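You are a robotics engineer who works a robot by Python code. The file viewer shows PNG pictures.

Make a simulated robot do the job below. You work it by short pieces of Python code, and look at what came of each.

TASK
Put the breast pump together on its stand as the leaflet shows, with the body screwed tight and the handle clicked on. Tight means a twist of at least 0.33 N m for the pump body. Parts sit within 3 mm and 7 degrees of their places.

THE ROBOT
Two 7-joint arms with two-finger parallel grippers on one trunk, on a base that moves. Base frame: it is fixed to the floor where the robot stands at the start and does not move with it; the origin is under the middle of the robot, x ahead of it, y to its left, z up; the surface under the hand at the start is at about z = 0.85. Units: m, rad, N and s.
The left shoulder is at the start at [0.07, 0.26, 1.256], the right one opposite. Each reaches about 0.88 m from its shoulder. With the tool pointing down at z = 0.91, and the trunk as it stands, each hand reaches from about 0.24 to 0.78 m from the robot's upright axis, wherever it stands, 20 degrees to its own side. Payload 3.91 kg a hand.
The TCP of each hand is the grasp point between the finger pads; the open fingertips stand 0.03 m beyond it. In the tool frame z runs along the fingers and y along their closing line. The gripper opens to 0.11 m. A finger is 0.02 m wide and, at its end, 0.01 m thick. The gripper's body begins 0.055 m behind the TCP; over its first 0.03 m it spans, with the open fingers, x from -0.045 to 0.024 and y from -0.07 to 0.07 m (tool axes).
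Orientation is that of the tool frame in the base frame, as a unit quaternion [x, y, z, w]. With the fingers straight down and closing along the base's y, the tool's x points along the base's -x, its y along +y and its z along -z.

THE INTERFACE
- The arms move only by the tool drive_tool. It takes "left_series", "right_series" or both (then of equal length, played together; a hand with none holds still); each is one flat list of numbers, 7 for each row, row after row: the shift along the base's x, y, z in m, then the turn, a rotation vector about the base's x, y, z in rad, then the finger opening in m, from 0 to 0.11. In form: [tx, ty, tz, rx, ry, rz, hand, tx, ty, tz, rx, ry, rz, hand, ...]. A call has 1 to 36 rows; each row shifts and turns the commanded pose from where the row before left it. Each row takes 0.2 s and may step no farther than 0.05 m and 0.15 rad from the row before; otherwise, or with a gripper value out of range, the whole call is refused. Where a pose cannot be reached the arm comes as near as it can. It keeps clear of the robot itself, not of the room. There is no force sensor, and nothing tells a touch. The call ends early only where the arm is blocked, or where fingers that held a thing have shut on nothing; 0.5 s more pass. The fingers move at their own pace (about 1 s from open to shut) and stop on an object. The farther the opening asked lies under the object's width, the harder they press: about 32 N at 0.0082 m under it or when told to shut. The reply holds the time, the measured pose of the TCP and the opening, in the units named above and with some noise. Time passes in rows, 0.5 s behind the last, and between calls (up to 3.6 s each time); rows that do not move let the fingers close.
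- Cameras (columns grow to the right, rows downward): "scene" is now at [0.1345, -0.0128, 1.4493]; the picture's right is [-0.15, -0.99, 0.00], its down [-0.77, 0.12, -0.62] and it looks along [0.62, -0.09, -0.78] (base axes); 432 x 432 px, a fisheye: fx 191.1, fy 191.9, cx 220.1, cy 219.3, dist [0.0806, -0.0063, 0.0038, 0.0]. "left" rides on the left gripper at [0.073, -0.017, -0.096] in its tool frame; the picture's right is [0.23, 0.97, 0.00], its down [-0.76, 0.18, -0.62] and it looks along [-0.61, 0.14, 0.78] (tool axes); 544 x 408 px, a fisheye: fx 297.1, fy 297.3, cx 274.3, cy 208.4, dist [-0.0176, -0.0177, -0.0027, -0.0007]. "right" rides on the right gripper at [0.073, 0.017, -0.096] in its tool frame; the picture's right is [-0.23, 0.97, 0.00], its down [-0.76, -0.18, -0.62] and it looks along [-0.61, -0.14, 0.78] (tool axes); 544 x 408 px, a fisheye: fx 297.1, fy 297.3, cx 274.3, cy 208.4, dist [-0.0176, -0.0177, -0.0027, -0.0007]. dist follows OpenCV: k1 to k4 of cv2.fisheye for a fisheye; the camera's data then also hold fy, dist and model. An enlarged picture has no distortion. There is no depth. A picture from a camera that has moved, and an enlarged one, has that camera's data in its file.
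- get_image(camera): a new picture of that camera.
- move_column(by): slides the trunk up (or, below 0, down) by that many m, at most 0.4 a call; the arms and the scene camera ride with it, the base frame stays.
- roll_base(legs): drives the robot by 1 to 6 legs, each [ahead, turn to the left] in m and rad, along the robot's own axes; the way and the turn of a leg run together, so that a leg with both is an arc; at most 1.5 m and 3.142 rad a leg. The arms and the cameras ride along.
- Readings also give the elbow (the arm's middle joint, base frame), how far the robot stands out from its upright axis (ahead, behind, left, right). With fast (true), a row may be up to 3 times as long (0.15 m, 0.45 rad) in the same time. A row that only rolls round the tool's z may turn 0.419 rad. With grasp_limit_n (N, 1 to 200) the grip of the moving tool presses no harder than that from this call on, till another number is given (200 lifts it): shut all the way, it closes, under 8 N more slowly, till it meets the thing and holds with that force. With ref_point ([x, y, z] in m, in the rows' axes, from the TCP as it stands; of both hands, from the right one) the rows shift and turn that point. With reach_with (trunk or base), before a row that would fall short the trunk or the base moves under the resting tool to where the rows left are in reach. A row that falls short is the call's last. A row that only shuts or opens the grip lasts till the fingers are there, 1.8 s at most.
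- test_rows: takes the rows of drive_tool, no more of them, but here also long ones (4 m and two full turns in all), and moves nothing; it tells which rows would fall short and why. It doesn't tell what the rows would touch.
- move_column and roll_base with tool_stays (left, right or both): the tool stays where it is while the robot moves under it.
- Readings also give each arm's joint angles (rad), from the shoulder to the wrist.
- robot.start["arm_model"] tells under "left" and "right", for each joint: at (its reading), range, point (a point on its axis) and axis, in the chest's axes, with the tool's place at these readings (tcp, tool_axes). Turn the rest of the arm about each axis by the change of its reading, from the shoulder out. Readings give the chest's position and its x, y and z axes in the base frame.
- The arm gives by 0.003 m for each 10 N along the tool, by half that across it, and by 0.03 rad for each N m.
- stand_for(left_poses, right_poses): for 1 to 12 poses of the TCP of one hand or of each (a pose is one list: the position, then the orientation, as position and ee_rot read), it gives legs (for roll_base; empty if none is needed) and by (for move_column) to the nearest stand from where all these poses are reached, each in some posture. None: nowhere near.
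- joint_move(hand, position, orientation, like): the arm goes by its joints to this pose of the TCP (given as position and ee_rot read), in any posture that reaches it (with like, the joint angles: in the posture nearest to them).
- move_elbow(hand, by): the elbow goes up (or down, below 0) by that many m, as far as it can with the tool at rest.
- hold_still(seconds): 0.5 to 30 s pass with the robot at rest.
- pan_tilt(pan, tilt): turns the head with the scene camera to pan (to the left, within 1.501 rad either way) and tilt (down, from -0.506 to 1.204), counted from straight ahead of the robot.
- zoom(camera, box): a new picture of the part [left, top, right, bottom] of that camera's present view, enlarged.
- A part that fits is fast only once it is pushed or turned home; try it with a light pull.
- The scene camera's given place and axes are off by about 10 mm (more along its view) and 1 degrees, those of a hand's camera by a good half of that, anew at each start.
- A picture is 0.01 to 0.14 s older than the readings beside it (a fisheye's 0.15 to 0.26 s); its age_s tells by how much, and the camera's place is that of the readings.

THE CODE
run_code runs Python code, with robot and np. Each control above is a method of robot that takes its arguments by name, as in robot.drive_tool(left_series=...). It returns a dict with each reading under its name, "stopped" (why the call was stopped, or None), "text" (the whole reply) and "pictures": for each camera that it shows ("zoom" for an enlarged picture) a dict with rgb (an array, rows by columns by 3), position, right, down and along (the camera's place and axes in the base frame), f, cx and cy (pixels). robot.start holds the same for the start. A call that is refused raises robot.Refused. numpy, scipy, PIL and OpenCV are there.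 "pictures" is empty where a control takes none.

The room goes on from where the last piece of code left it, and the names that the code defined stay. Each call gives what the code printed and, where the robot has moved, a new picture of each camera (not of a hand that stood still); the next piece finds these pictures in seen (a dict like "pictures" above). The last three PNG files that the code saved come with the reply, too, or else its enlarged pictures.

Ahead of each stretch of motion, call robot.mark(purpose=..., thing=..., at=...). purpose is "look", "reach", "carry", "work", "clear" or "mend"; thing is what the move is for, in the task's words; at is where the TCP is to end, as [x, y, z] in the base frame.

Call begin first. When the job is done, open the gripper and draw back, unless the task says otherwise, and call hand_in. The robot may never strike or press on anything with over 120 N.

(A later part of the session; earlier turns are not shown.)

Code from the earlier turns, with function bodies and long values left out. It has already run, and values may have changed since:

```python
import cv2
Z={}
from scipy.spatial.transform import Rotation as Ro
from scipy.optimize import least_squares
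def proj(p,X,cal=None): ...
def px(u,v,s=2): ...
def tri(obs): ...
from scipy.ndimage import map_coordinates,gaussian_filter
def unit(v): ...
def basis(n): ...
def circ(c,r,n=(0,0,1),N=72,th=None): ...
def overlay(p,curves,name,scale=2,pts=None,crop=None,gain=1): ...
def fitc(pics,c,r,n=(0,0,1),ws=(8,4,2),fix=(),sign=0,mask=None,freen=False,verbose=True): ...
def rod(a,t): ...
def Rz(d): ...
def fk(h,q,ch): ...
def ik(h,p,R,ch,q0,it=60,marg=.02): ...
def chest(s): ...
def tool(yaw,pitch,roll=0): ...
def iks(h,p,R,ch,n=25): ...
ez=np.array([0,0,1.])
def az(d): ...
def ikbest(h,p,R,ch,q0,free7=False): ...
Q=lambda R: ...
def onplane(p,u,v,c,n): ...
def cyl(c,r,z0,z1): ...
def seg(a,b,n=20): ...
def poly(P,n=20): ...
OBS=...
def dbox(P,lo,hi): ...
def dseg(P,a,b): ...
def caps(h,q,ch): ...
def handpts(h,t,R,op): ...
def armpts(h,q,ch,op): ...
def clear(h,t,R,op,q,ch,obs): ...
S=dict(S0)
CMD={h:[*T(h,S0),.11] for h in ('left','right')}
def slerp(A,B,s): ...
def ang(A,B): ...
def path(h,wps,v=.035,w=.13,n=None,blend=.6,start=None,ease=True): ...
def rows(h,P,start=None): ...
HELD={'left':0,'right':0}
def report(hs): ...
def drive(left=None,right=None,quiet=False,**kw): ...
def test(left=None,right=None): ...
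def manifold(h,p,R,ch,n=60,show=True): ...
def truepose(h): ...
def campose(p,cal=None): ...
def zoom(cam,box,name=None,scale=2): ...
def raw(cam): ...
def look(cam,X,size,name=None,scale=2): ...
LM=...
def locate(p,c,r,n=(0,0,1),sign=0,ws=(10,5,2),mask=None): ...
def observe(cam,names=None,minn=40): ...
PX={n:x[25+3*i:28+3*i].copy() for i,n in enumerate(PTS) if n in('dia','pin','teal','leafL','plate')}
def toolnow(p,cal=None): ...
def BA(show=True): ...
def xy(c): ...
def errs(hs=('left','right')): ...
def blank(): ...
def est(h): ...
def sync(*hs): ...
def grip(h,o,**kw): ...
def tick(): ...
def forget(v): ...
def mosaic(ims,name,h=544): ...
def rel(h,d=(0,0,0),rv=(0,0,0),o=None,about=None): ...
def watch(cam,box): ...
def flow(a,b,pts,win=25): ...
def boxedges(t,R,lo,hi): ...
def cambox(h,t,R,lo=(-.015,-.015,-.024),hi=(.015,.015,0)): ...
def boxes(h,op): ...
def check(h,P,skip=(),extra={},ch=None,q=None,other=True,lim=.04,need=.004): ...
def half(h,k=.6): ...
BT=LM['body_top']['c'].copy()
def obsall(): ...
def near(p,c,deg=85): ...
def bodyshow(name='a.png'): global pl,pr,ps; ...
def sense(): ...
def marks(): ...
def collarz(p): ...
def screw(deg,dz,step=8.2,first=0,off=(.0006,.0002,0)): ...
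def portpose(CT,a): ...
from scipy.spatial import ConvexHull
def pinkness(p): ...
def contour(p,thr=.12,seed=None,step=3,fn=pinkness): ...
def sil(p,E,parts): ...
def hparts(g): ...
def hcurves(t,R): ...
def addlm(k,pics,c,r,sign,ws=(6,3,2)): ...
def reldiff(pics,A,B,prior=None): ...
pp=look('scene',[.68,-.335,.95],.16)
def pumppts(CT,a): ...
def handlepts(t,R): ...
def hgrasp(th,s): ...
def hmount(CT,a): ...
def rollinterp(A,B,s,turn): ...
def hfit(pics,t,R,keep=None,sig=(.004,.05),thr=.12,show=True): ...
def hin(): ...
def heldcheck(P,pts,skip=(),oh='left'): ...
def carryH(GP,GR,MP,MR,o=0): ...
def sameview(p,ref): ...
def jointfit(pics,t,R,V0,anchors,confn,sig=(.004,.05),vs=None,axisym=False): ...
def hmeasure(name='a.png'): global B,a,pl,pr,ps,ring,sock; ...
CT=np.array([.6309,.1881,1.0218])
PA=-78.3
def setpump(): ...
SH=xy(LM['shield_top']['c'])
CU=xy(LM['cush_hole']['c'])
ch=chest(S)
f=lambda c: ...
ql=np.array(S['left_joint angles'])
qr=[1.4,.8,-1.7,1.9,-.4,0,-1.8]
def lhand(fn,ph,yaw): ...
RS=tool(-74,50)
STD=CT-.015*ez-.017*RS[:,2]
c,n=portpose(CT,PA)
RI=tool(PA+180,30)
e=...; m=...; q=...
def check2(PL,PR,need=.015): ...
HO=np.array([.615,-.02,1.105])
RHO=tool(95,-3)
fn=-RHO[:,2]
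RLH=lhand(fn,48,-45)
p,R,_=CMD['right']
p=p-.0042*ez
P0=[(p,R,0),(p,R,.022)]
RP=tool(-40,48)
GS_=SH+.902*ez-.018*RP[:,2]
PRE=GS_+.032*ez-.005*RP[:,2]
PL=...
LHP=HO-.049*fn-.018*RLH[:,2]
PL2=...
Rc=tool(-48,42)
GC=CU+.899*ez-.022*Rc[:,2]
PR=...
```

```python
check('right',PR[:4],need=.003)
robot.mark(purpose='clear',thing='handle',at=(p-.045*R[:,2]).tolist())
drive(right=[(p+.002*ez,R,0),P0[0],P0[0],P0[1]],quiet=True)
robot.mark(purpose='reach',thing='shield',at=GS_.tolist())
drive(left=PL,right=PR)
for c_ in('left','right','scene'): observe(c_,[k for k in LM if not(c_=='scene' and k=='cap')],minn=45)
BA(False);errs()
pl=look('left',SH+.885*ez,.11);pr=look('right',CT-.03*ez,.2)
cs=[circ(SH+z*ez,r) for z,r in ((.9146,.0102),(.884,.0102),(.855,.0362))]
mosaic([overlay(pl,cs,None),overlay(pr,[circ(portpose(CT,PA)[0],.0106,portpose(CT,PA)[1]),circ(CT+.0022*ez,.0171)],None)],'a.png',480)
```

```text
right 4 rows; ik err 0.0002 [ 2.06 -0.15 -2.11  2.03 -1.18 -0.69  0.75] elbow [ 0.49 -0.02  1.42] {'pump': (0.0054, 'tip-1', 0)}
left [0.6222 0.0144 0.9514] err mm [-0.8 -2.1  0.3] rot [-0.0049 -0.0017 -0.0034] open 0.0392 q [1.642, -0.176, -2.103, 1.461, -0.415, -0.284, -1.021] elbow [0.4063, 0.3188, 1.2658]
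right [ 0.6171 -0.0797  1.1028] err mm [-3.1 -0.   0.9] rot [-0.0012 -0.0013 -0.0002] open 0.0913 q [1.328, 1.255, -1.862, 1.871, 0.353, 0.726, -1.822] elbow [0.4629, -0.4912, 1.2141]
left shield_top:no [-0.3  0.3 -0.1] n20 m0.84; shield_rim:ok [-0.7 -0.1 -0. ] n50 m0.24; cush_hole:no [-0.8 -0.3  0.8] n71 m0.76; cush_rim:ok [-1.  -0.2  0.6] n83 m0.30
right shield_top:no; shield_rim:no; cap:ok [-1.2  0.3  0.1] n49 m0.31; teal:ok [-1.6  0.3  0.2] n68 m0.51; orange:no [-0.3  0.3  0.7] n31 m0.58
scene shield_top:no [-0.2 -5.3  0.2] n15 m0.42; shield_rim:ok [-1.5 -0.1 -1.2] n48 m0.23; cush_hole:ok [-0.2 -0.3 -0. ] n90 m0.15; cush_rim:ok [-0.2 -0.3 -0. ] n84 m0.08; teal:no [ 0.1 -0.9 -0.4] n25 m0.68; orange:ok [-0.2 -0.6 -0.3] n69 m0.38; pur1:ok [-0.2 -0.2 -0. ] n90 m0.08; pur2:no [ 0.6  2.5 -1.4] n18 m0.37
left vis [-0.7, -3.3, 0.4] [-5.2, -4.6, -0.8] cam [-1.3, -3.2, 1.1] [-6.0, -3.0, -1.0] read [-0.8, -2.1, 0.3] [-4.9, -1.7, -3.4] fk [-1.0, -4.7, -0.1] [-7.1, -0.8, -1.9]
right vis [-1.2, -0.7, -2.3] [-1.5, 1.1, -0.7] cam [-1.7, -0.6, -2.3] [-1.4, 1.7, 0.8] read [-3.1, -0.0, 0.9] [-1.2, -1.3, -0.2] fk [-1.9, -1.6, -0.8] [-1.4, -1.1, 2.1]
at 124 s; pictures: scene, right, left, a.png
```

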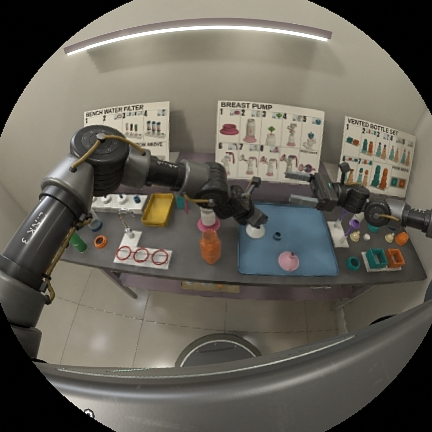

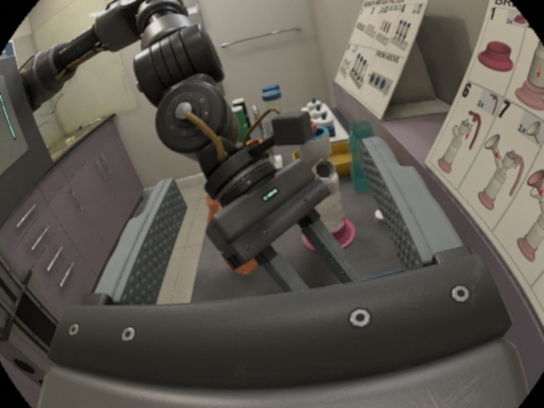

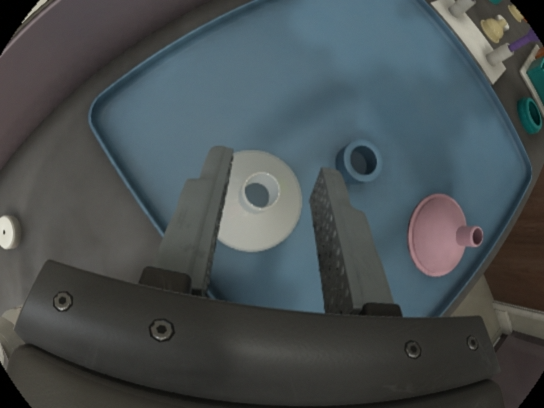

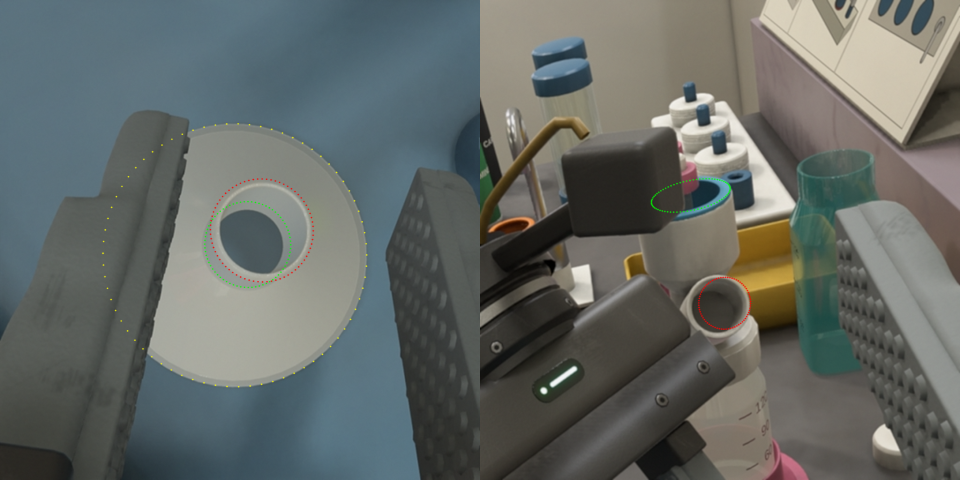

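```python
LM['shield_rim']['obs']=[o for o in LM['shield_rim']['obs'] if o[0]['view']!=('scene',S['time_s'])]
half('left',.85);SH=xy(LM['shield_rim']['c']);GS_=SH+.902*ez-.018*RP[:,2]
drive(left=path('left',[(GS_,RP,None)],n=4))
observe('left',['shield_rim','cush_rim','cush_hole','cap'],minn=35);BA(False);t,R=est('left');d=R.T@(SH+.902*ez-t);print('stem in tool',d);assert abs(d[1])<.003
SI=(R.T@(SH+.8528*ez-t)*[1,0,1],R.T@ez)   # face centre and stem direction in the left tool
grip('left',.008);HELD['left']=.02
for k in('shield_top','shield_rim'): LM[k]['live']=False
OBS.pop('shield')
SHP=[(0,.0362),(.003,.0362),(.012,.028),(.022,.0185),(.031,.0102),(.045,.0102),(.0618,.0102)]
def lathe(c,s,prof,N=36): return [circ(c+s*z,r,s,N) for z,r in prof]
LHP=HO-RLH@SI[0];p=CMD['left'][0]
PL=path('left',[(p+[0,.003,.06],None,None),(p+[-.012,.016,.16],slerp(RP,RLH,.45),None),(LHP,RLH,None)],blend=.45)
check('left',PL);assert heldcheck(PL,np.concatenate(lathe(*SI,SHP)),oh='right')>.01
robot.mark(purpose='carry',thing='shield',at=LHP.tolist())
drive(left=PL);obsall();errs()
t,R=est('left');c=t+R@SI[0];s=R@SI[1];print(c,s)
pr=look('right',c,.12);pl=look('left',c+.02*s,.12);ps=look('scene',c,.16)
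fs=fitc([pr,pl,ps],c+.0015*s,.0362,n=s,ws=(8,4,2),freen=True,fix=(3,))
mosaic([overlay(p,lathe(fs['c']-.0015*fs['n'],fs['n'],[SHP[0],SHP[4],SHP[6]]),None) for p in (pr,pl,ps)],'a.png',480)
```

```text
left [0.6247 0.016  0.9151] err mm [-0.7  1.6 -0.3] rot [ 0.003  -0.0018 -0.0003] open 0.0392 q [1.548, -0.178, -2.101, 1.388, -0.407, -0.295, -1.112] elbow [0.4067, 0.3156, 1.2317]
left shield_rim:ok [-2. -0. -0.] n52 m0.17; cush_rim:ok [-1.7  0.1  1. ] n75 m0.10; cush_hole:no [-0.8  0.1  0.6] n15 m0.56
stem in tool [0.0002 0.0012 0.0182]
left [0.6248 0.0159 0.915 ] err mm [-0.6  1.5 -0.4] rot [ 0.003  -0.0018 -0.0003] open 0.0196 q [1.546, -0.178, -2.101, 1.386, -0.407, -0.295, -1.112] elbow [0.4067, 0.3156, 1.2317]
left 17 rows; ik err 0.0001 [ 1.03  0.21 -1.24  1.88 -0.26 -0.56 -0.34] elbow [0.32 0.44 1.07] {}
held {'holder': (0.0325, 0), 'trayrim': (0.0289, 0), 'other': (0.0244, 12)}
left [0.5983 0.0418 1.1116] err mm [0.9 0.7 1.2] rot [-0.0011  0.0023 -0.0047] open 0.0196 q [1.22, 0.244, -1.503, 1.88, -0.068, -0.546, -0.201] elbow [0.3394, 0.4571, 1.1299]
left vis [0.9, 1.6, -0.5] [0.6, 2.6, -2.0] cam [0.6, 0.4, -0.2] [0.2, 3.0, -4.0] read [0.9, 0.7, 1.2] [-1.1, 2.3, -4.7] fk [0.6, 0.7, -0.5] [-1.0, 1.7, -5.6]
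right vis [-1.2, -0.6, -2.5] [-1.4, -0.4, 0.8] cam [-1.6, -0.1, -2.3] [-1.8, 1.9, 0.9] read [-3.0, 0.4, 0.9] [-2.2, -0.5, 4.8] fk [-1.5, 0.4, -1.9] [-1.8, -0.6, 2.1]
[ 0.6156 -0.0188  1.1049] [-0.085   0.9952  0.0495]
c [ 0.6152 -0.0176  1.1048] r 0.0362 [-0.086   0.9951  0.0483] n [67, 25, 75] med 0.27
at 131 s; pictures: scene, left, a.png
```

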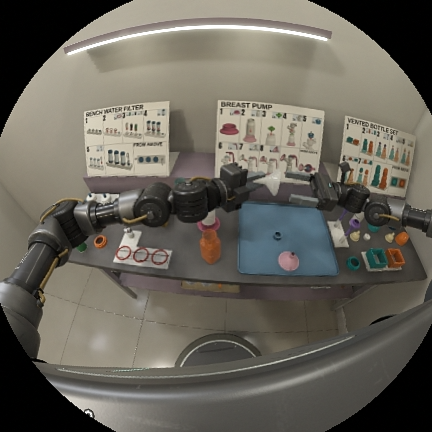

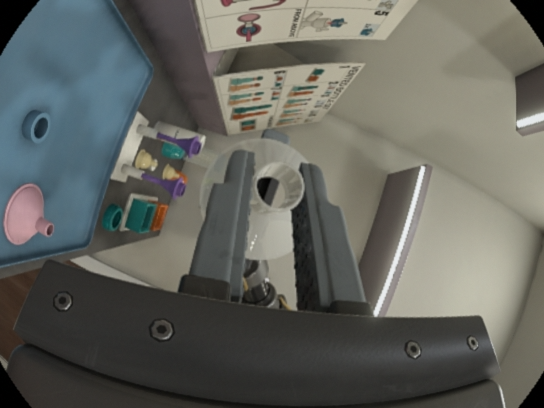

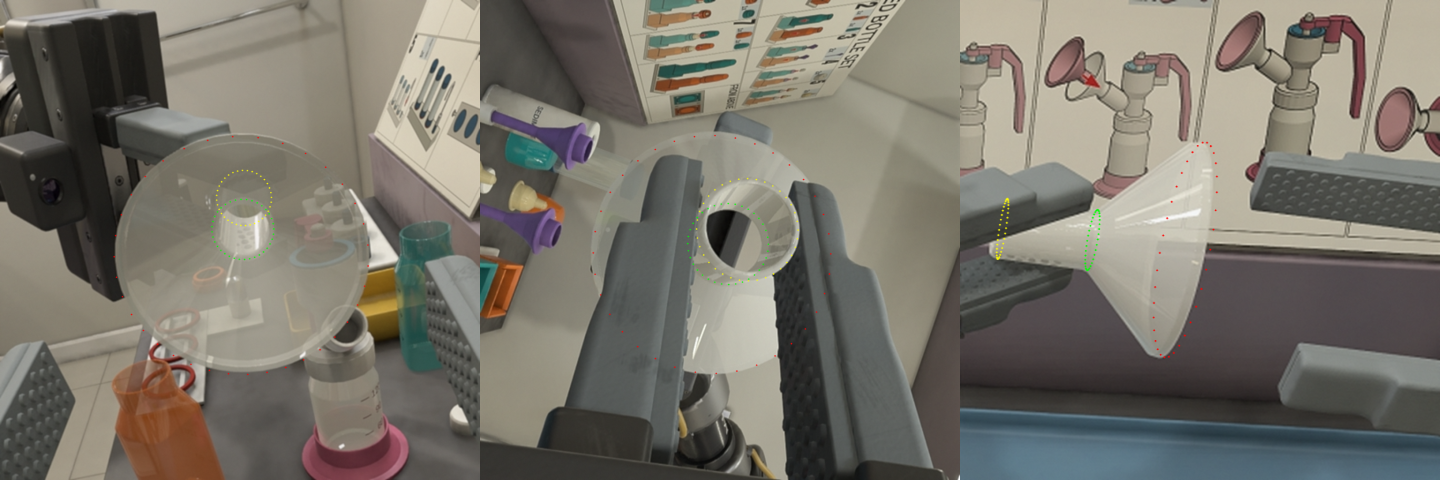

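```python
s=fs['n'];c=fs['c']-.0015*s
def alignz(R,z): ax=np.cross(R[:,2],z);return Ro.from_rotvec(unit(ax)*np.arcsin(np.linalg.norm(ax))).as_matrix()@R
half('right',.6);Rg=alignz(RHO,s);pg=c-.016*s
robot.mark(purpose='reach',thing='shield',at=pg.tolist())
drive(right=path('right',[(pg,Rg,.088)],n=4))
def intool(cam,p,c,s):
    t,R=toolnow(p);return R.T@(c-t),R.T@s
pr=look('right',c,.11);ps=look('scene',c,.14)
f1=fitc([pr],c+.001*s,.0362,n=s,ws=(8,4,2),fix=(3,));print(intool('right',pr,f1['c'],s));t,R=est('right');print(R.T@(c-t))
mosaic([overlay(pr,[circ(f1['c'],.0362,s)],None),ps['rgb']],'a.png',440)
```

```text
right [ 0.6161 -0.0347  1.1042] err mm [-0.6  0.3  0.3] rot [ 0.0028 -0.0011  0.0049] open 0.0882 q [1.335, 1.171, -1.847, 1.901, 0.333, 0.611, -1.829] elbow [0.4849, -0.4709, 1.2079]
c [ 0.6163 -0.0182  1.1039] r 0.0362  n [87] med 0.15
(array([0.0008, 0.0013, 0.0168]), array([-0.0035,  0.0035,  1.    ]))
[0.0009 0.0005 0.0158]
at 132 s; pictures: scene, right, a.png
```

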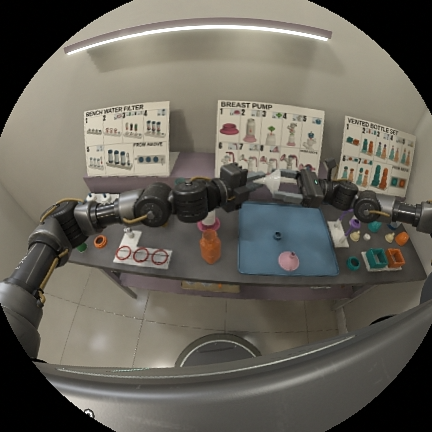

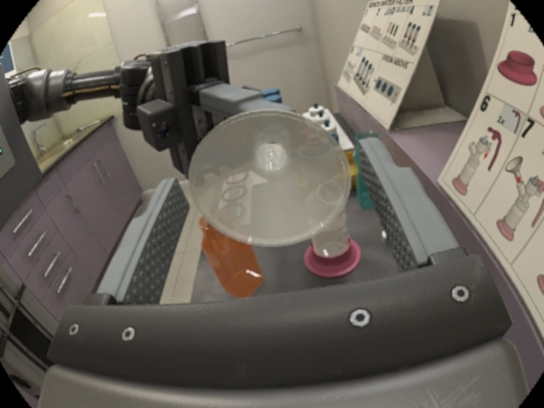

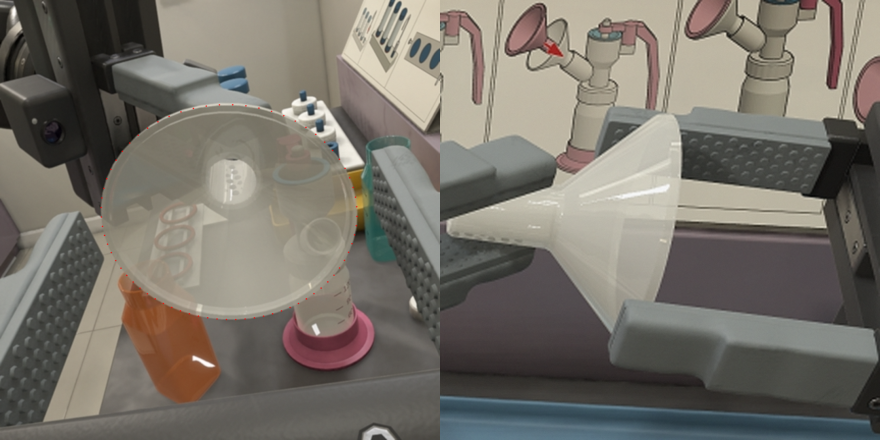

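```python
p=CMD['right'][0]+.0008*CMD['right'][1][:,1]
drive(right=[(p,CMD['right'][1],.081),(p,CMD['right'][1],.06)]);HELD['right']=.072;assert .068<S['right_opening']<.074
robot.mark(purpose='clear',thing='shield',at=(CMD['left'][0]-.05*CMD['left'][1][:,2]).tolist())
grip('left',.042,quiet=True);HELD['left']=0
SI=(np.array([.0008,0,.016]),np.array([0,0,1.]))
p,R,_=CMD['left'];RS=tool(-76,50);STD=CT-.015*ez-.017*RS[:,2];PRS=STD-.045*RS[:,2]+.008*ez
PL=path('left',[(p-.045*R[:,2],None,None),([.595,.18,1.135],slerp(R,RS,.65),.062),(PRS,RS,None)],blend=.45)
cp,npo=portpose(CT,PA);RI=tool(PA+180,30);HV_=cp+(.0618+.016+.022)*npo
PR=[tuple(CMD['right'])]*7+path('right',[(HV_,RI,None)],n=9)
check('left',PL,other=False);check('right',PR,other=False);check2(PL,PR);assert heldcheck(PR,np.concatenate(lathe(*SI,SHP)),oh=None)>.01
test(left=PL,right=PR)
robot.mark(purpose='carry',thing='shield',at=(cp+.056*npo).tolist())
drive(left=PL,right=PR);obsall();errs()
pl=look('left',CT,.12);ps=look('scene',CT+[0,-.015,-.015],.13)
fd=fitc([pl,ps],CT+.0022*ez,.0171,ws=(8,4,2),sign=1,fix=(3,));t,R=est('left');print(R.T@(fd['c']-.017*ez-t))
mosaic([overlay(p,[circ(fd['c'],.0171),circ(cp,.0106,npo)]+hcurves(*hmount(fd['c']-.0022*ez,PA))[:2],None) for p in (pl,ps)],'a.png')
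```

```text
right [ 0.6154 -0.0352  1.1056] err mm [-2.1 -0.3  1.7] rot [-0.0072 -0.0015  0.0029] open 0.0712 q [1.344, 1.175, -1.847, 1.902, 0.321, 0.609, -1.831] elbow [0.4832, -0.4706, 1.2087]
left 20 rows; ik err 0.0002 [ 1.71  0.3  -1.81  1.33 -0.76  0.54 -1.98] elbow [0.35 0.48 1.3 ] {'pump': (0.0172, 'tip-1', 17)}
right 16 rows; ik err 0.0002 [ 1.31  0.83 -1.39  1.65 -0.69  0.42 -2.06] elbow [ 0.55 -0.36  1.19] {}
between arms (0.038, 'tip-1', 0)
held {'pump': (0.0221, 15)}
every row is in reach
left [0.6227 0.2289 1.0633] err mm [1.4 2.1 1. ] rot [ 0.0019  0.0002 -0.    ] open 0.0614 q [1.847, 0.264, -2.114, 1.374, -0.426, 0.628, -1.78] elbow [0.346, 0.4741, 1.3391]
right [0.6561 0.0614 1.0433] err mm [-1.4  1.5  0.7] rot [-0.0043  0.0013 -0.0004] open 0.0712 q [1.66, 0.808, -2.007, 1.688, -0.215, 0.483, -1.852] elbow [0.5606, -0.3491, 1.2628]
left vis [0.0, 3.1, 0.4] [1.5, 0.6, 2.5] cam [0.0, 3.1, 0.4] [1.5, 0.6, 2.5] read [1.4, 2.1, 1.0] [1.9, 0.2, -0.0] fk [1.4, 3.5, 1.6] [1.8, -0.4, 0.8]
right vis [-0.7, 0.7, -0.8] [-0.1, 1.1, 0.8] cam [-1.0, 0.1, -0.5] [-0.3, 2.3, -0.9] read [-1.4, 1.5, 0.7] [-4.3, 1.3, -0.4] fk [-1.5, 1.2, 0.5] [-2.5, 1.8, 1.2]
c [0.6309 0.1883 1.0206] r 0.0171  n [21, 65] med 0.20
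[-0.0059  0.0015  0.0728]
at 138 s; pictures: scene, right, left, a.png
```

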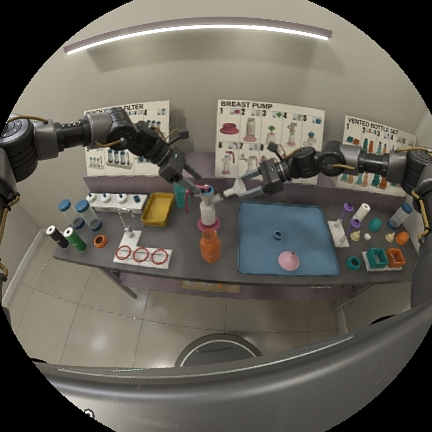

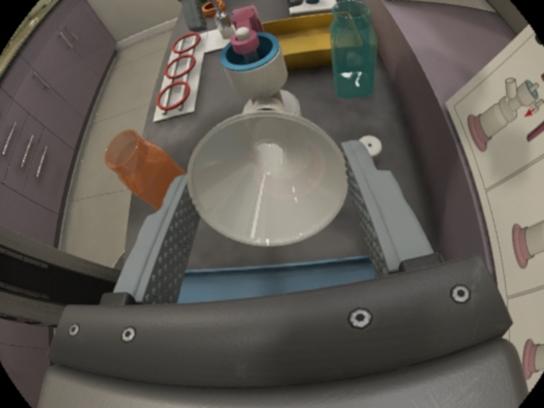

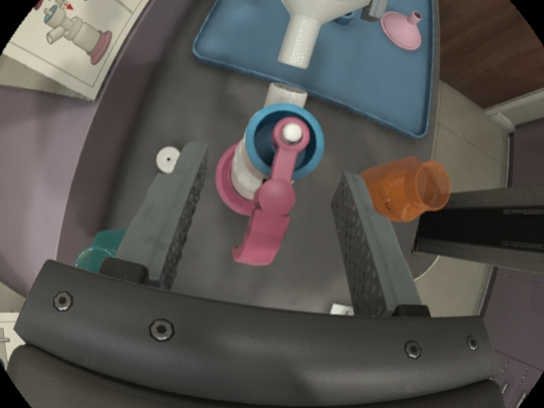

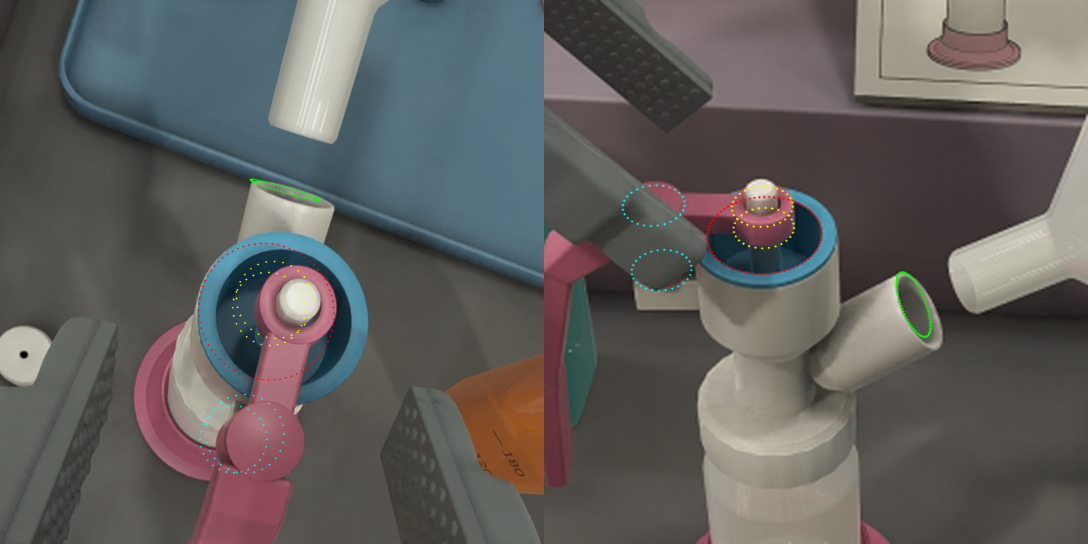

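```python
for c_ in('left','right','scene'): forget((c_,S['time_s']));observe(c_,[k for k in LM if not(c_=='scene' and k in('cap','teal'))],minn=35)
BA(False);errs()
X,e=tri([(pl,(282,318)),(ps,px(766-544,237,544/432))]);print(X,e)
def blueness(p):
    a=gaussian_filter(p['rgb'].astype(float),(.7,.7,0));return (a[...,2]-a[...,0])/(a.sum(-1)/3+20)
pr=look('right',CT,.08)
fd=fitc([pl,ps,pr],X,.0171,ws=(5,3,2),sign=1,fix=(3,))
z=locate(look('scene',LM['stand_foot']['c'],.11),LM['stand_foot']['c'],LM['stand_foot']['r'],ws=(8,4,2));print('stand moved',(z[0]-LM['stand_foot']['c'])*1e3,len(z[1]),z[2])
CT=fd['c']-.0022*ez
a,B=hfit([pl,ps,pr],*hmount(CT,PA));print('handle',a-CT,B[:,2],np.degrees(np.arctan2(-B[1,0],-B[0,0])))
PA=np.degrees(np.arctan2(*(CT-a)[[1,0]]));print(PA);cp,npo=portpose(CT,PA)
mosaic([overlay(p,[circ(fd['c'],.0171),circ(cp,.0106,npo)]+hcurves(a,B)[:2],None) for p in (pl,ps,pr)],'a.png',480)
```

```text
left cush_hole:no; cush_rim:no [-0.7  1.3 -1.2] n20 m0.37; cap:no; teal:no [0.1 1.3 0.6] n20 m0.34; orange:no
right cap:ok [-0.3 -0.4 -0.3] n90 m0.21; teal:ok [ 0.1 -0.  -0. ] n57 m0.49; orange:ok [-0.4 -0.1  0.3] n58 m0.31
scene cush_hole:ok [-0.1 -0.2  0. ] n90 m0.14; cush_rim:ok [-0.  -0.2  0.1] n84 m0.14; orange:ok [-0.1 -0.6 -0.2] n65 m0.32; pur1:ok [-0.1 -0.2  0. ] n90 m0.09; pur2:ok [-0.  -0.1  0.1] n90 m0.12
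left vis [0.0, 3.1, 0.4] [1.5, 0.6, 2.5] cam [0.0, 3.1, 0.4] [1.5, 0.6, 2.5] read [1.4, 2.1, 1.0] [1.9, 0.2, -0.0] fk [1.4, 3.5, 1.6] [1.8, -0.4, 0.8]
right vis [-0.7, 0.6, -0.9] [-0.0, 1.1, 0.7] cam [-1.0, 0.1, -0.5] [-0.3, 2.3, -0.9] read [-1.4, 1.5, 0.7] [-4.3, 1.3, -0.4] fk [-1.5, 1.2, 0.5] [-2.5, 1.8, 1.2]
[0.6274 0.1876 1.0222] [0.0011 0.0011]
c [0.6282 0.1875 1.0231] r 0.0171  n [18, 67, 23] med 0.19
stand moved [-2.5729 -1.5988 -2.3545] 71 0.34984080026964326
hfit [ -1.8  -0.9   2.5   5.5 -20.  -17.1] [121, 89, 168] med mm 0.15
handle [-0.0083  0.0304  0.0157] [-0.02   -0.0053  0.9998] -79.27633751234808
-74.71543303407184
at 138 s; pictures: a.png
```

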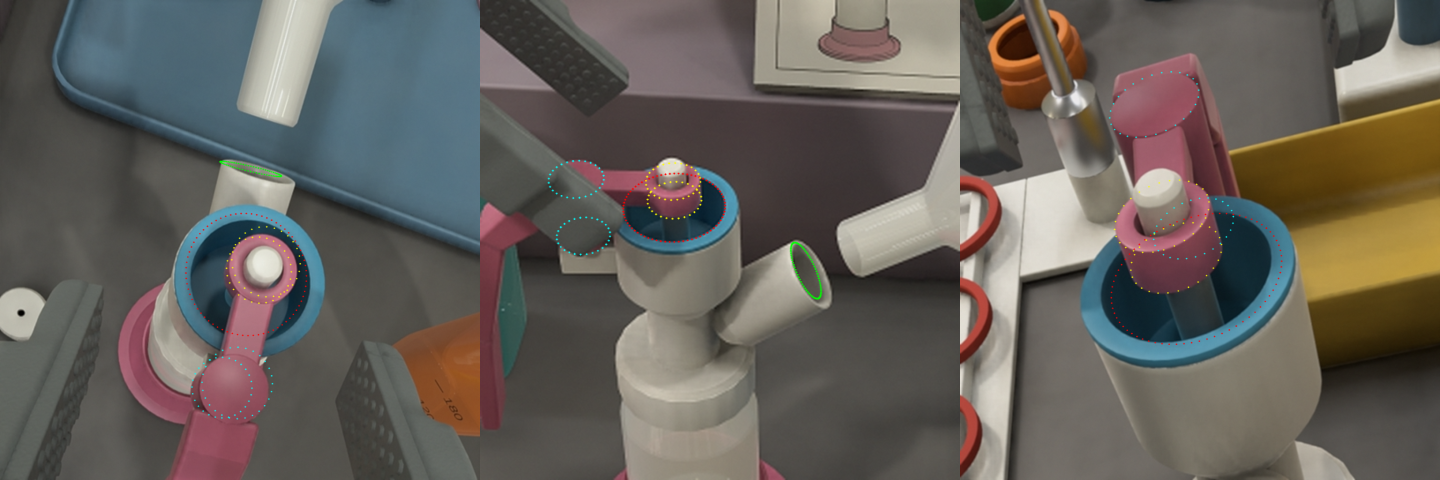

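```python
PA=-79.3;c0=a+B@[-.032,0,-.011]
fd=fitc([pl,ps,pr],c0,.0171,ws=(8,5,3),sign=1,fix=(3,));CT=fd['c']-.0022*ez;setpump()
zl=locate(pl,fd['c'],.0171,sign=1);print('left sees',zl[0]-fd['c'],len(zl[1]))
half('left',.7);STD=CT-.015*ez-.017*RS[:,2]
PL=path('left',[(STD,RS,None)],v=.018);check('left',PL)
robot.mark(purpose='reach',thing='pump body',at=STD.tolist())
drive(left=PL)
pl=look('left',CT,.07);zl=locate(pl,fd['c'],.0171,sign=1,ws=(16,6,3));t,R=toolnow(pl);d=R.T@(zl[0]-.017*ez-t);print('cup in tool',d,len(zl[1]),zl[2])
overlay(pl,[circ(zl[0],.0171)],'a.png',1)
```

```text
c [0.6266 0.1868 1.0243] r 0.0171  n [21, 76, 79] med 0.42
left sees [-0.0001  0.0021 -0.0007] 74
left 5 rows; ik err 0.0002 [ 1.63  0.24 -1.79  1.31 -0.75  0.46 -1.99] elbow [0.36 0.46 1.27] {'pump': (0.0072, 'tip1', 1)}
left [0.6247 0.1972 1.0202] err mm [ 0.7 -0.2  0.1] rot [ 0.0034 -0.001   0.0005] open 0.0614 q [1.766, 0.202, -2.11, 1.358, -0.403, 0.545, -1.777] elbow [0.3607, 0.4524, 1.3119]
cup in tool [-0.0002  0.001   0.0166] 79 0.5249448339775387
at 140 s; pictures: scene, left, a.png
```

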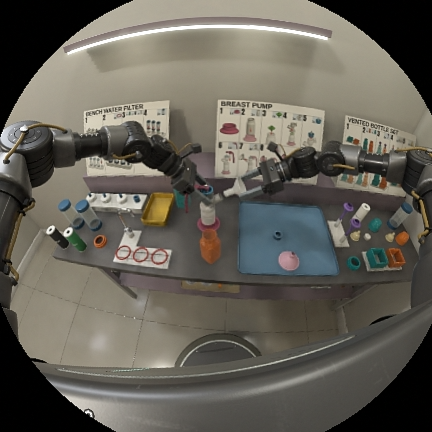

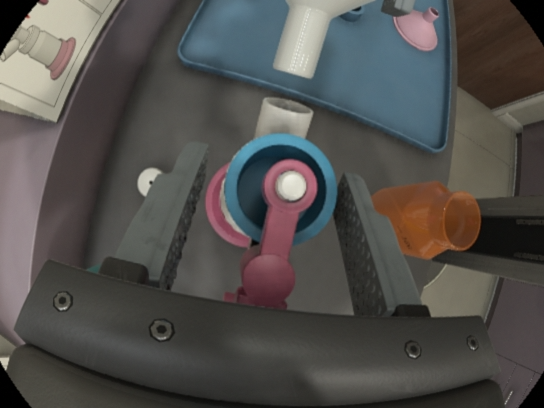

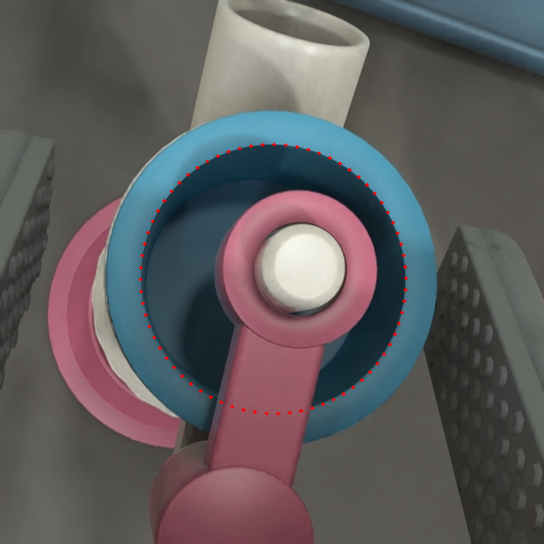

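```python
p=CMD['left'][0]+.0007*CMD['left'][1][:,1]
drive(left=[(p,CMD['left'][1],.053),(p,CMD['left'][1],.03)]);HELD['left']=.042
def edgesnap(p,U,Nn,w,thr=2,sign=0):
    if 'sm' not in p: p['sm']=gaussian_filter(p['rgb'].astype(float),(0.8,0.8,0))
    s=np.arange(-w,w+.01,.25);out=[];H,W=p['rgb'].shape[:2]
    for u,d in zip(U,Nn):
        q=u+s[:,None]*d
        if q.min()<1 or q[:,0].max()>W-2 or q[:,1].max()>H-2: continue
        v=np.stack([map_coordinates(p['sm'][...,k],[q[:,1],q[:,0]],order=1) for k in range(3)],1)
        g=gaussian_filter(np.gradient(v,.25,axis=0),(2,0));m=np.linalg.norm(g,axis=1)
        if sign: m=m*(np.sign(g.sum(1))==sign)
        i=m.argmax()
        if 0<i<len(s)-1 and m[i]>thr: out.append(u+s[i]*d)
    return np.array(out).reshape(-1,2)
def tube(c,n,r,L,ch=.0006): return np.r_[circ(c,r-ch,n,40),circ(c-n*ch*1.5,r,n,40),circ(c-n*L,r,n,40)]
def fittube(pics,c,n,r,L,use,ws=(.003,.0012,.0006),sig=.03):
    """free end c, outward axis n; only the first `use` m of its outline count"""
    a,b=basis(n);x=np.zeros(5);pose=lambda x:(c+x[:3],unit(n+a*x[3]+b*x[4]));sc=[np.linalg.norm(c-p['position'])/p['f'] for p in pics]
    for w in ws:
        cc,nn=pose(x);Es=[]
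        for p,s in zip(pics,sc):
            U=proj(p,tube(cc,nn,r,L));U=U[ConvexHull(U).vertices];U=np.r_[U,U[:1]];l=np.r_[0,np.cumsum(np.linalg.norm(np.diff(U,axis=0),axis=1))]
            ll=np.linspace(0,l[-1],160,endpoint=False);U=np.c_[np.interp(ll,l,U[:,0]),np.interp(ll,l,U[:,1])];t=np.roll(U,-1,0)-np.roll(U,1,0);Nn=np.c_[t[:,1],-t[:,0]];Nn/=np.linalg.norm(Nn,axis=1)[:,None]
            k=abs(sil(p,U,[tube(cc,nn,r,use)]))<.5;Es.append(edgesnap(p,U[k],Nn[k],max(w/s,2),sign=-1))
        f=lambda x:np.r_[np.concatenate([sil(p,E,[tube(*pose(x),r,L)])*s/.0002 for p,E,s in zip(pics,Es,sc) if len(E)]),x[3:]/sig,x[:3]/.005]
        s=least_squares(f,x,loss='cauchy',f_scale=max(1,w/.0008),x_scale=.001);x=s.x
    cc,nn=pose(x);print('tube',cc,'az %.1f el %.1f'%(np.degrees(np.arctan2(nn[1],nn[0])),np.degrees(np.arcsin(nn[2]))),[len(E) for E in Es],'med %.2f'%(np.median(abs(s.fun))*.2));return cc,nn
def portoff(tip,cp,npo):
    h=unit(np.cross(ez,npo));v=np.cross(npo,h);d=tip-cp;print('tip-port mm: along %.1f side %.2f up %.2f'%(d@npo*1e3,d@h*1e3,d@v*1e3));return d-npo*(d@npo)
obsall()
cp,npo=portpose(CT,PA);t,R=est('right');tip=t+R@(SI[0]+.0618*SI[1]);sd=R@SI[1]
pl=zoom('left',[220,0,370,160]);ps=look('scene',cp+.015*npo,.1)
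cp,npo=fittube([pl,ps],cp,npo,.013,.03,.013,sig=.005);tip,sd=fittube([pl,ps],tip,sd,.0102,.04,.027,ws=(.005,.002,.0007))
lat=portoff(tip,cp,npo)
pr=zoom('right',[175,95,365,265]);fs=fitc([pr],t+R@SI[0],.0362,n=R@SI[1],ws=(8,4,2),freen=True,fix=(3,));print(intool('right',pr,fs['c'],fs['n']))
mosaic([overlay(p,[tube(cp,npo,.013,.02),tube(tip,sd,.0102,.03)],None) for p in (pl,ps)],'a.png')
```

```text
left [0.6229 0.198  1.0197] err mm [-0.4  0.8 -0.4] rot [0.0014 0.0006 0.0015] open 0.0422 q [1.766, 0.204, -2.11, 1.36, -0.403, 0.545, -1.777] elbow [0.361, 0.4517, 1.3127]
tube [0.6364 0.1416 0.9932] az -78.0 el 33.6 [77, 75] med 0.06
tube [0.6423 0.1294 1.0023] az 101.4 el -30.1 [92, 99] med 0.08
tip-port mm: along 16.0 side 3.21 up 0.30
c [0.6537 0.0757 1.0336] r 0.0362 [-0.1762  0.8496 -0.4971] n [78] med 0.20
(array([0.0006, 0.0002, 0.0173]), array([0.0031, 0.0002, 1.    ]))
at 141 s; pictures: scene, left, a.png
```

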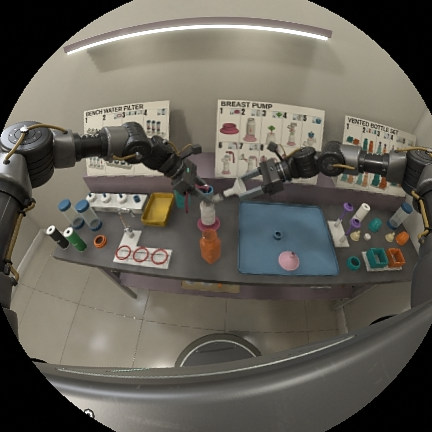

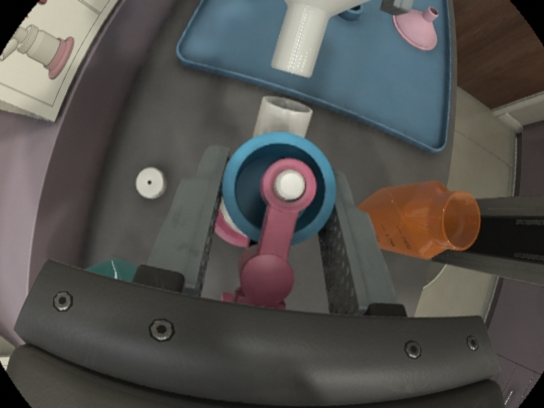

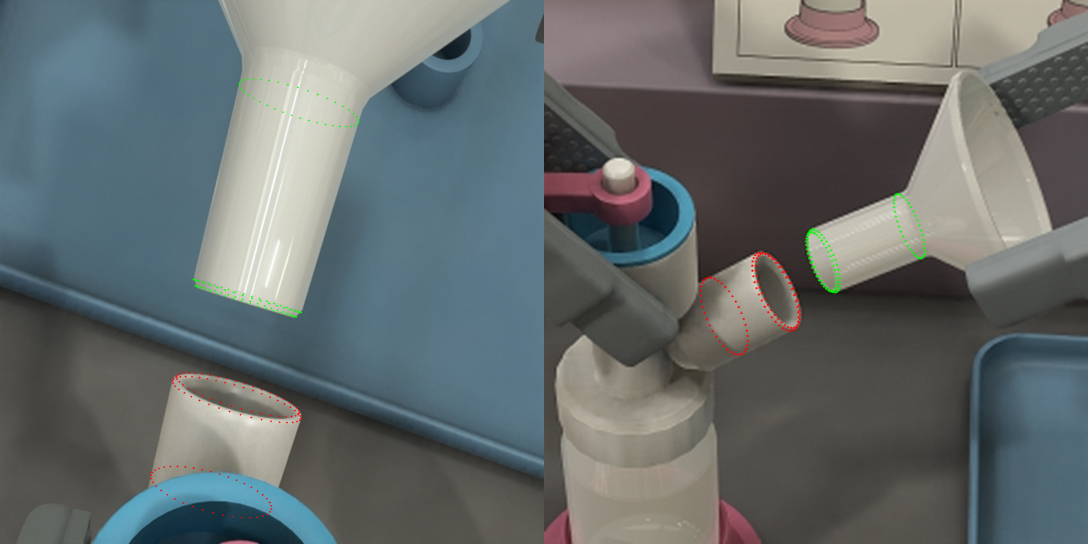

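```python
cp,npo=fittube([pl,ps],cp,npo,.013,.03,.015,sig=.2,ws=(.0012,.0006))
c0,n0=portpose(BT,52.7);n0=unit(n0+.06*ez)
for r_ in (.013,):
    c1,n1=fittube([Z['s_body'],Z['r_body'],Z['s_body2'],pp if 0 else Z['r_handle2']],c0,n0,r_,.03,.018,sig=.2,ws=(.002,.001,.0006));print(c1-BT,np.linalg.norm(xy(c1-BT)))
lat=portoff(tip,cp,npo)
mosaic([overlay(ps,[tube(cp,npo,.013,.025)],None,crop=[100,330,480,650]),overlay(Z['s_body'],[tube(c1,n1,.013,.025)],None,crop=[180,380,480,680])],'a.png',360)
```

```text
tube [0.6364 0.1416 0.9932] az -77.9 el 33.7 [83, 81] med 0.05
tube [ 0.5966 -0.2088  0.9071] az 50.9 el 33.1 [90, 87, 89, 90] med 0.11
[ 0.0285  0.0367 -0.0301] 0.04640282696242923
tip-port mm: along 16.0 side 3.17 up 0.27
at 141 s; pictures: a.png
```

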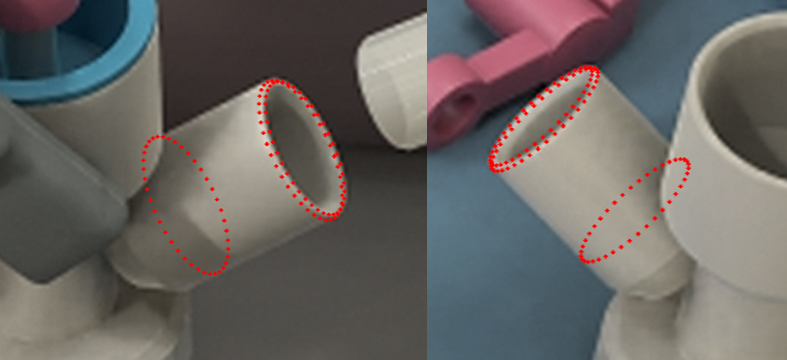

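```python
def dirv(a,e): return az(a)*np.cos(np.radians(e))+ez*np.sin(np.radians(e))
def portpose(CT,a): return CT+.0464*az(a)-.0295*ez,dirv(a,33.3)
npo=dirv(-78.3,33.3);sd=unit(sd+fs['n']);rv=np.cross(sd,-npo)
robot.mark(purpose='carry',thing='shield',at=(cp+.056*npo).tolist())
w=rel('right',cp+.003*npo-tip,rv,about=tip)
drive(right=path('right',[w],n=4))
def smeasure(tip0,name='a.png'):
    global pl,ps,cp,tip,sd,lat
    obsall();pl=zoom('left',[220,0,370,160]);ps=look('scene',cp+.012*npo,.09)
    cp,_=fittube([pl,ps],cp,npo,.013,.03,.015,sig=.002,ws=(.0016,.001,.0006));tip,sd=fittube([pl,ps],cp+tip0*npo,-npo,.0102,.04,.027,ws=(.002,.0012,.0007))
    lat=portoff(tip,cp,npo);mosaic([overlay(p,[tube(cp,npo,.013,.02),tube(tip,sd,.0102,.03)],None) for p in (pl,ps)],name,480)
smeasure(.003)
```

```text
right [0.6508 0.0729 1.0394] err mm [-1.   0.8  0.2] rot [-0.0038 -0.0004 -0.0027] open 0.0712 q [1.688, 0.77, -2.016, 1.703, -0.264, 0.433, -1.831] elbow [0.5676, -0.3384, 1.2737]
tube [0.6362 0.1416 0.9933] az -78.3 el 33.3 [83, 78] med 0.09
tube [0.6371 0.1384 0.9956] az 101.3 el -33.2 [93, 98] med 0.03
tip-port mm: along 4.0 side 0.19 up 0.13
at 142 s; pictures: scene, right, a.png
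```

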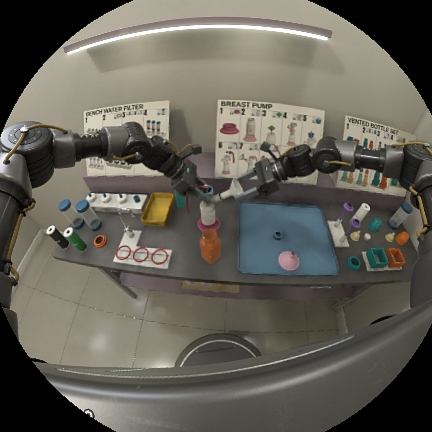

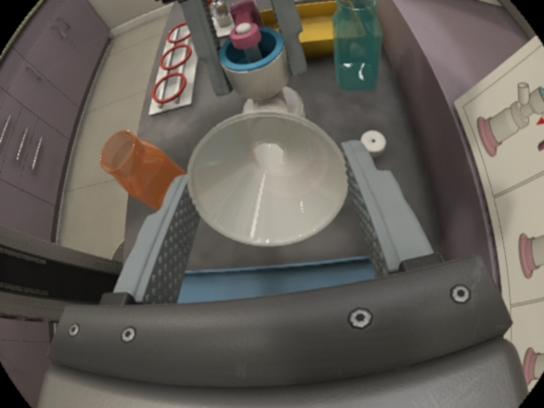

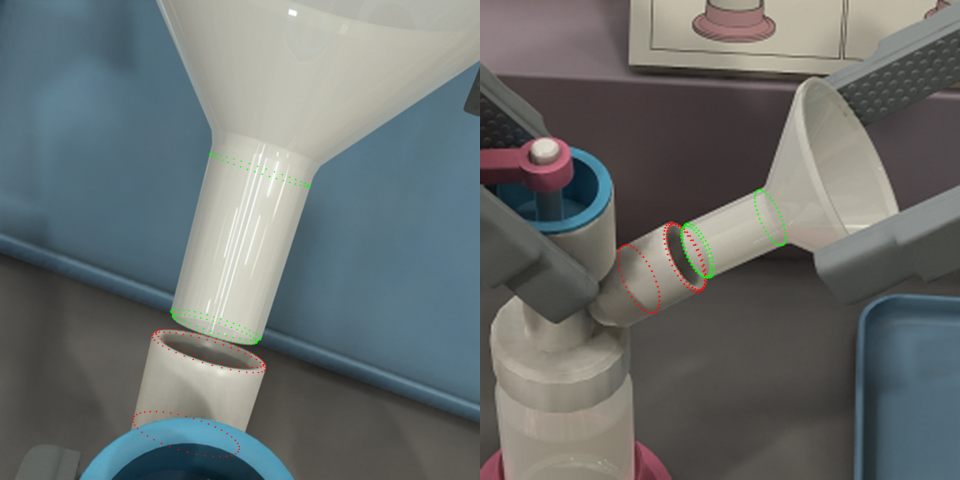

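```python
def axial(): 
    return {h:round(float(-(est(h)[0]-CMD[h][0])@npo*1e3),1) for h in('left','right')}
def shieldpose():
    global pr,ps
    pr=zoom('right',[175,20,365,265]);t,R=toolnow(pr);f=fitc([pr],t+R@[.0006,.0002,.0173],.0362,n=R[:,2],ws=(10,4,2),freen=True,fix=(3,),verbose=False);print('in tool',*intool('right',pr,f['c'],f['n']))
    ps=look('scene',cp+.02*npo,.11);return f
a0=axial();print(a0);P_out=est('right')[0].copy()
drive(right=path('right',[rel('right',-lat-.011*npo)],v=.004),quiet=True);a1=axial();print(a1);f=shieldpose()
assert a1['right']>a0['right']-2.5 and abs(intool('right',pr,f['c'],f['n'])[1][0])<.03
drive(right=path('right',[rel('right',-.019*npo)],v=.005));obsall();print(axial());f=shieldpose();print('depth',-(est('right')[0]-P_out)@npo-.004);errs()
pl=zoom('left',[220,0,370,160]);mosaic([pl['rgb'],ps['rgb']],'a.png',480)
```

```text
{'left': 0.3, 'right': 0.4}
{'left': 0.8, 'right': -0.1}
in tool [0.0008 0.0003 0.0173] [-0.0004 -0.0003  1.    ]
right [0.6472 0.0941 1.0246] err mm [ 0.7 -2.5  1.9] rot [-0.0041  0.0021 -0.0014] open 0.0712 q [1.648, 0.717, -2.005, 1.677, -0.248, 0.4, -1.829] elbow [0.573, -0.3191, 1.2652]
{'left': 0.4, 'right': -4.0}
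in tool [0.0008 0.0003 0.0173] [ 0.0105 -0.0006  0.9999]
depth 0.021634334697442564
left vis [0.2, 1.0, -0.1] [2.2, -0.6, 4.5] cam [-0.1, 0.6, 0.2] [0.5, 0.4, 4.7] read [-0.3, 0.1, 0.5] [1.2, 1.6, 4.1] fk [-0.7, -0.7, 0.1] [3.7, 0.0, 2.8]
right vis [0.8, -3.8, 1.7] [-3.1, 1.4, -0.5] cam [1.4, -3.7, 2.2] [-3.9, 0.9, -3.5] read [0.7, -2.5, 1.9] [-4.1, 2.1, -1.4] fk [-0.7, -3.3, 3.3] [-3.8, -1.1, -1.2]
at 145 s; pictures: scene, right, a.png
```

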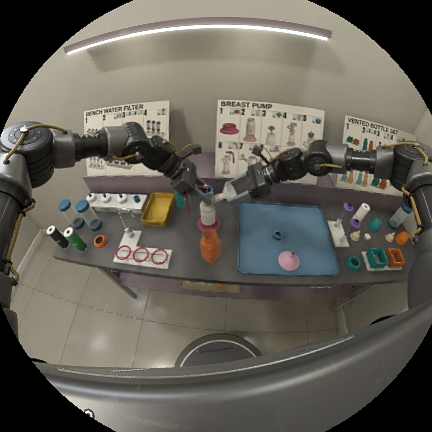

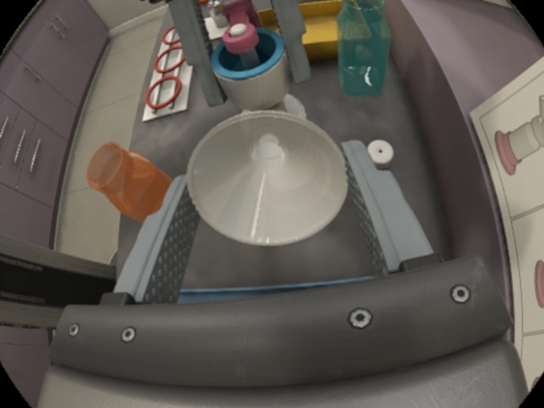

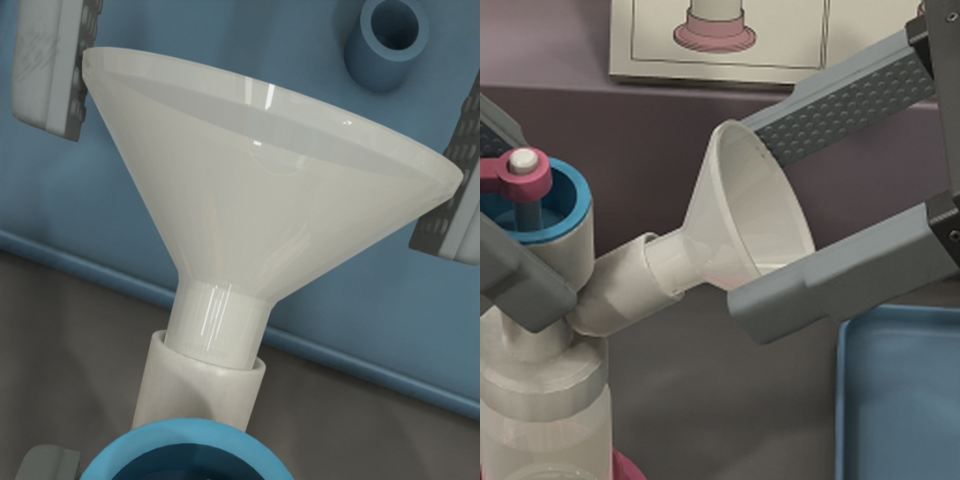

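```python
# leaflet plane: through its lower left corner, along the ledge, leaning back
def rect(p,c,n,w,h,res=.00008):
    ex=-az(99);ey=np.cross(ex,n)*-1;ey=ey*np.sign(ey[2])
    u,v=np.meshgrid(np.arange(-w/2,w/2,res),np.arange(h/2,-h/2,-res));U=proj(p,c+u.reshape(-1,1)*ex+v.reshape(-1,1)*ey).reshape(u.shape+(2,)).astype(np.float32)
    return cv2.remap(p['rgb'],U[...,0],U[...,1],cv2.INTER_CUBIC)
nl=dirv(189,14);cl=PX['leafL']
pz=zoom('scene',[288,146,324,182])
c1=onplane(Z['r_leaf'],*px(640,800),cl,nl)
mosaic([pz['rgb'],rect(Z['r_leaf'],c1,nl,.06,.05)],'a.png',625)
```

```text
at 145 s; pictures: a.png
```

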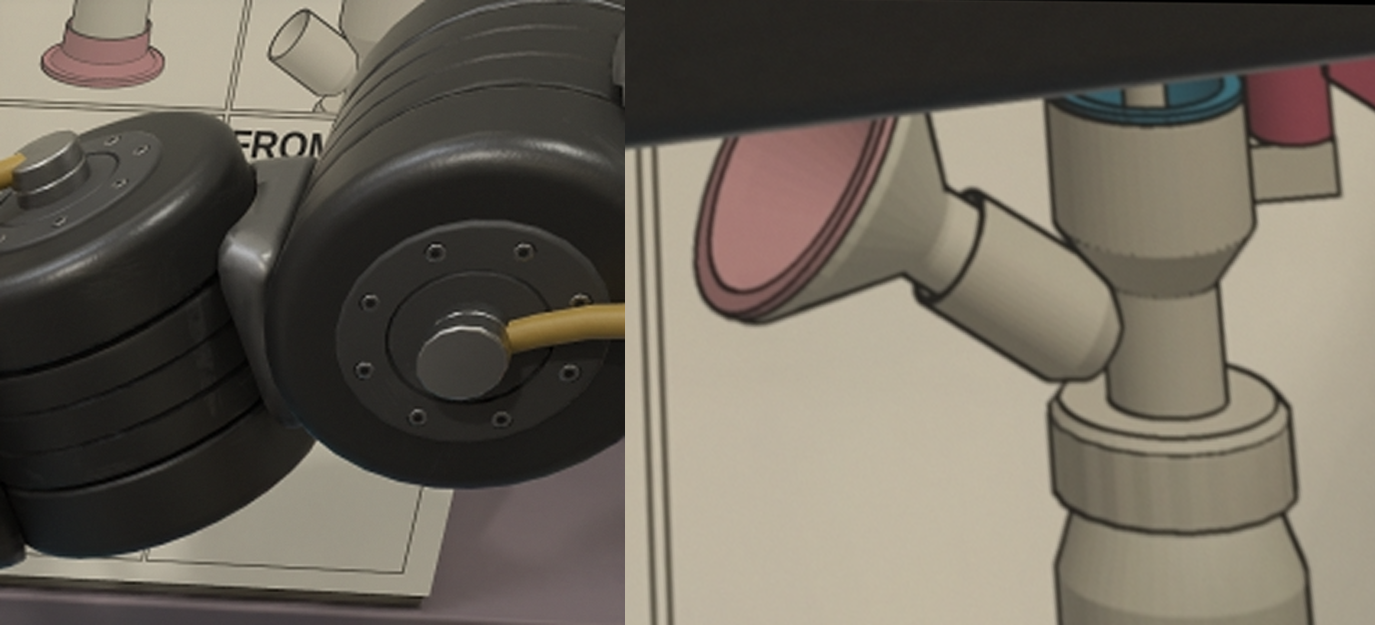

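```python
robot.mark(purpose='work',thing='shield',at=(CMD['right'][0]-.001*npo).tolist())
pl0=pl
drive(right=path('right',[rel('right',-.005*npo)],n=3));obsall();print(axial());f=shieldpose();print('depth',-(est('right')[0]-P_out)@npo-.004);errs()
pl=zoom('left',[220,0,370,160])
cs=[circ(cp,.013,npo),circ(cp+.0075*npo,.0102,npo),circ(cp+.012*npo,.0102,npo)]
mosaic([overlay(pl0,cs,None),overlay(pl,cs,None),ps['rgb']],'a.png',480)
```

```text
right [0.6455 0.099  1.0236] err mm [-0.2 -1.7  3.7] rot [-0.0052  0.0007 -0.002 ] open 0.0712 q [1.642, 0.705, -2.004, 1.672, -0.248, 0.394, -1.827] elbow [0.5743, -0.3142, 1.2624]
{'left': 1.9, 'right': -3.4}
in tool [0.0008 0.0003 0.0172] [ 0.0067 -0.0005  1.    ]
depth 0.027226179908413403
left vis [0.0, 2.2, -0.1] [5.3, 0.5, 6.0] cam [-0.9, 2.1, -0.6] [5.7, 2.1, 4.9] read [-0.4, 2.9, -0.7] [5.8, 1.3, 5.9] fk [-0.8, 0.7, 0.2] [6.7, 1.3, 3.5]
right vis [0.5, -2.5, 2.2] [-6.6, 1.1, -1.9] cam [0.3, -2.1, 2.4] [-5.7, 1.6, -1.5] read [-0.2, -1.7, 3.7] [-5.2, 0.7, -2.0] fk [-1.3, -2.9, 2.9] [-7.5, 0.2, 0.4]
at 146 s; pictures: scene, right, a.png
```

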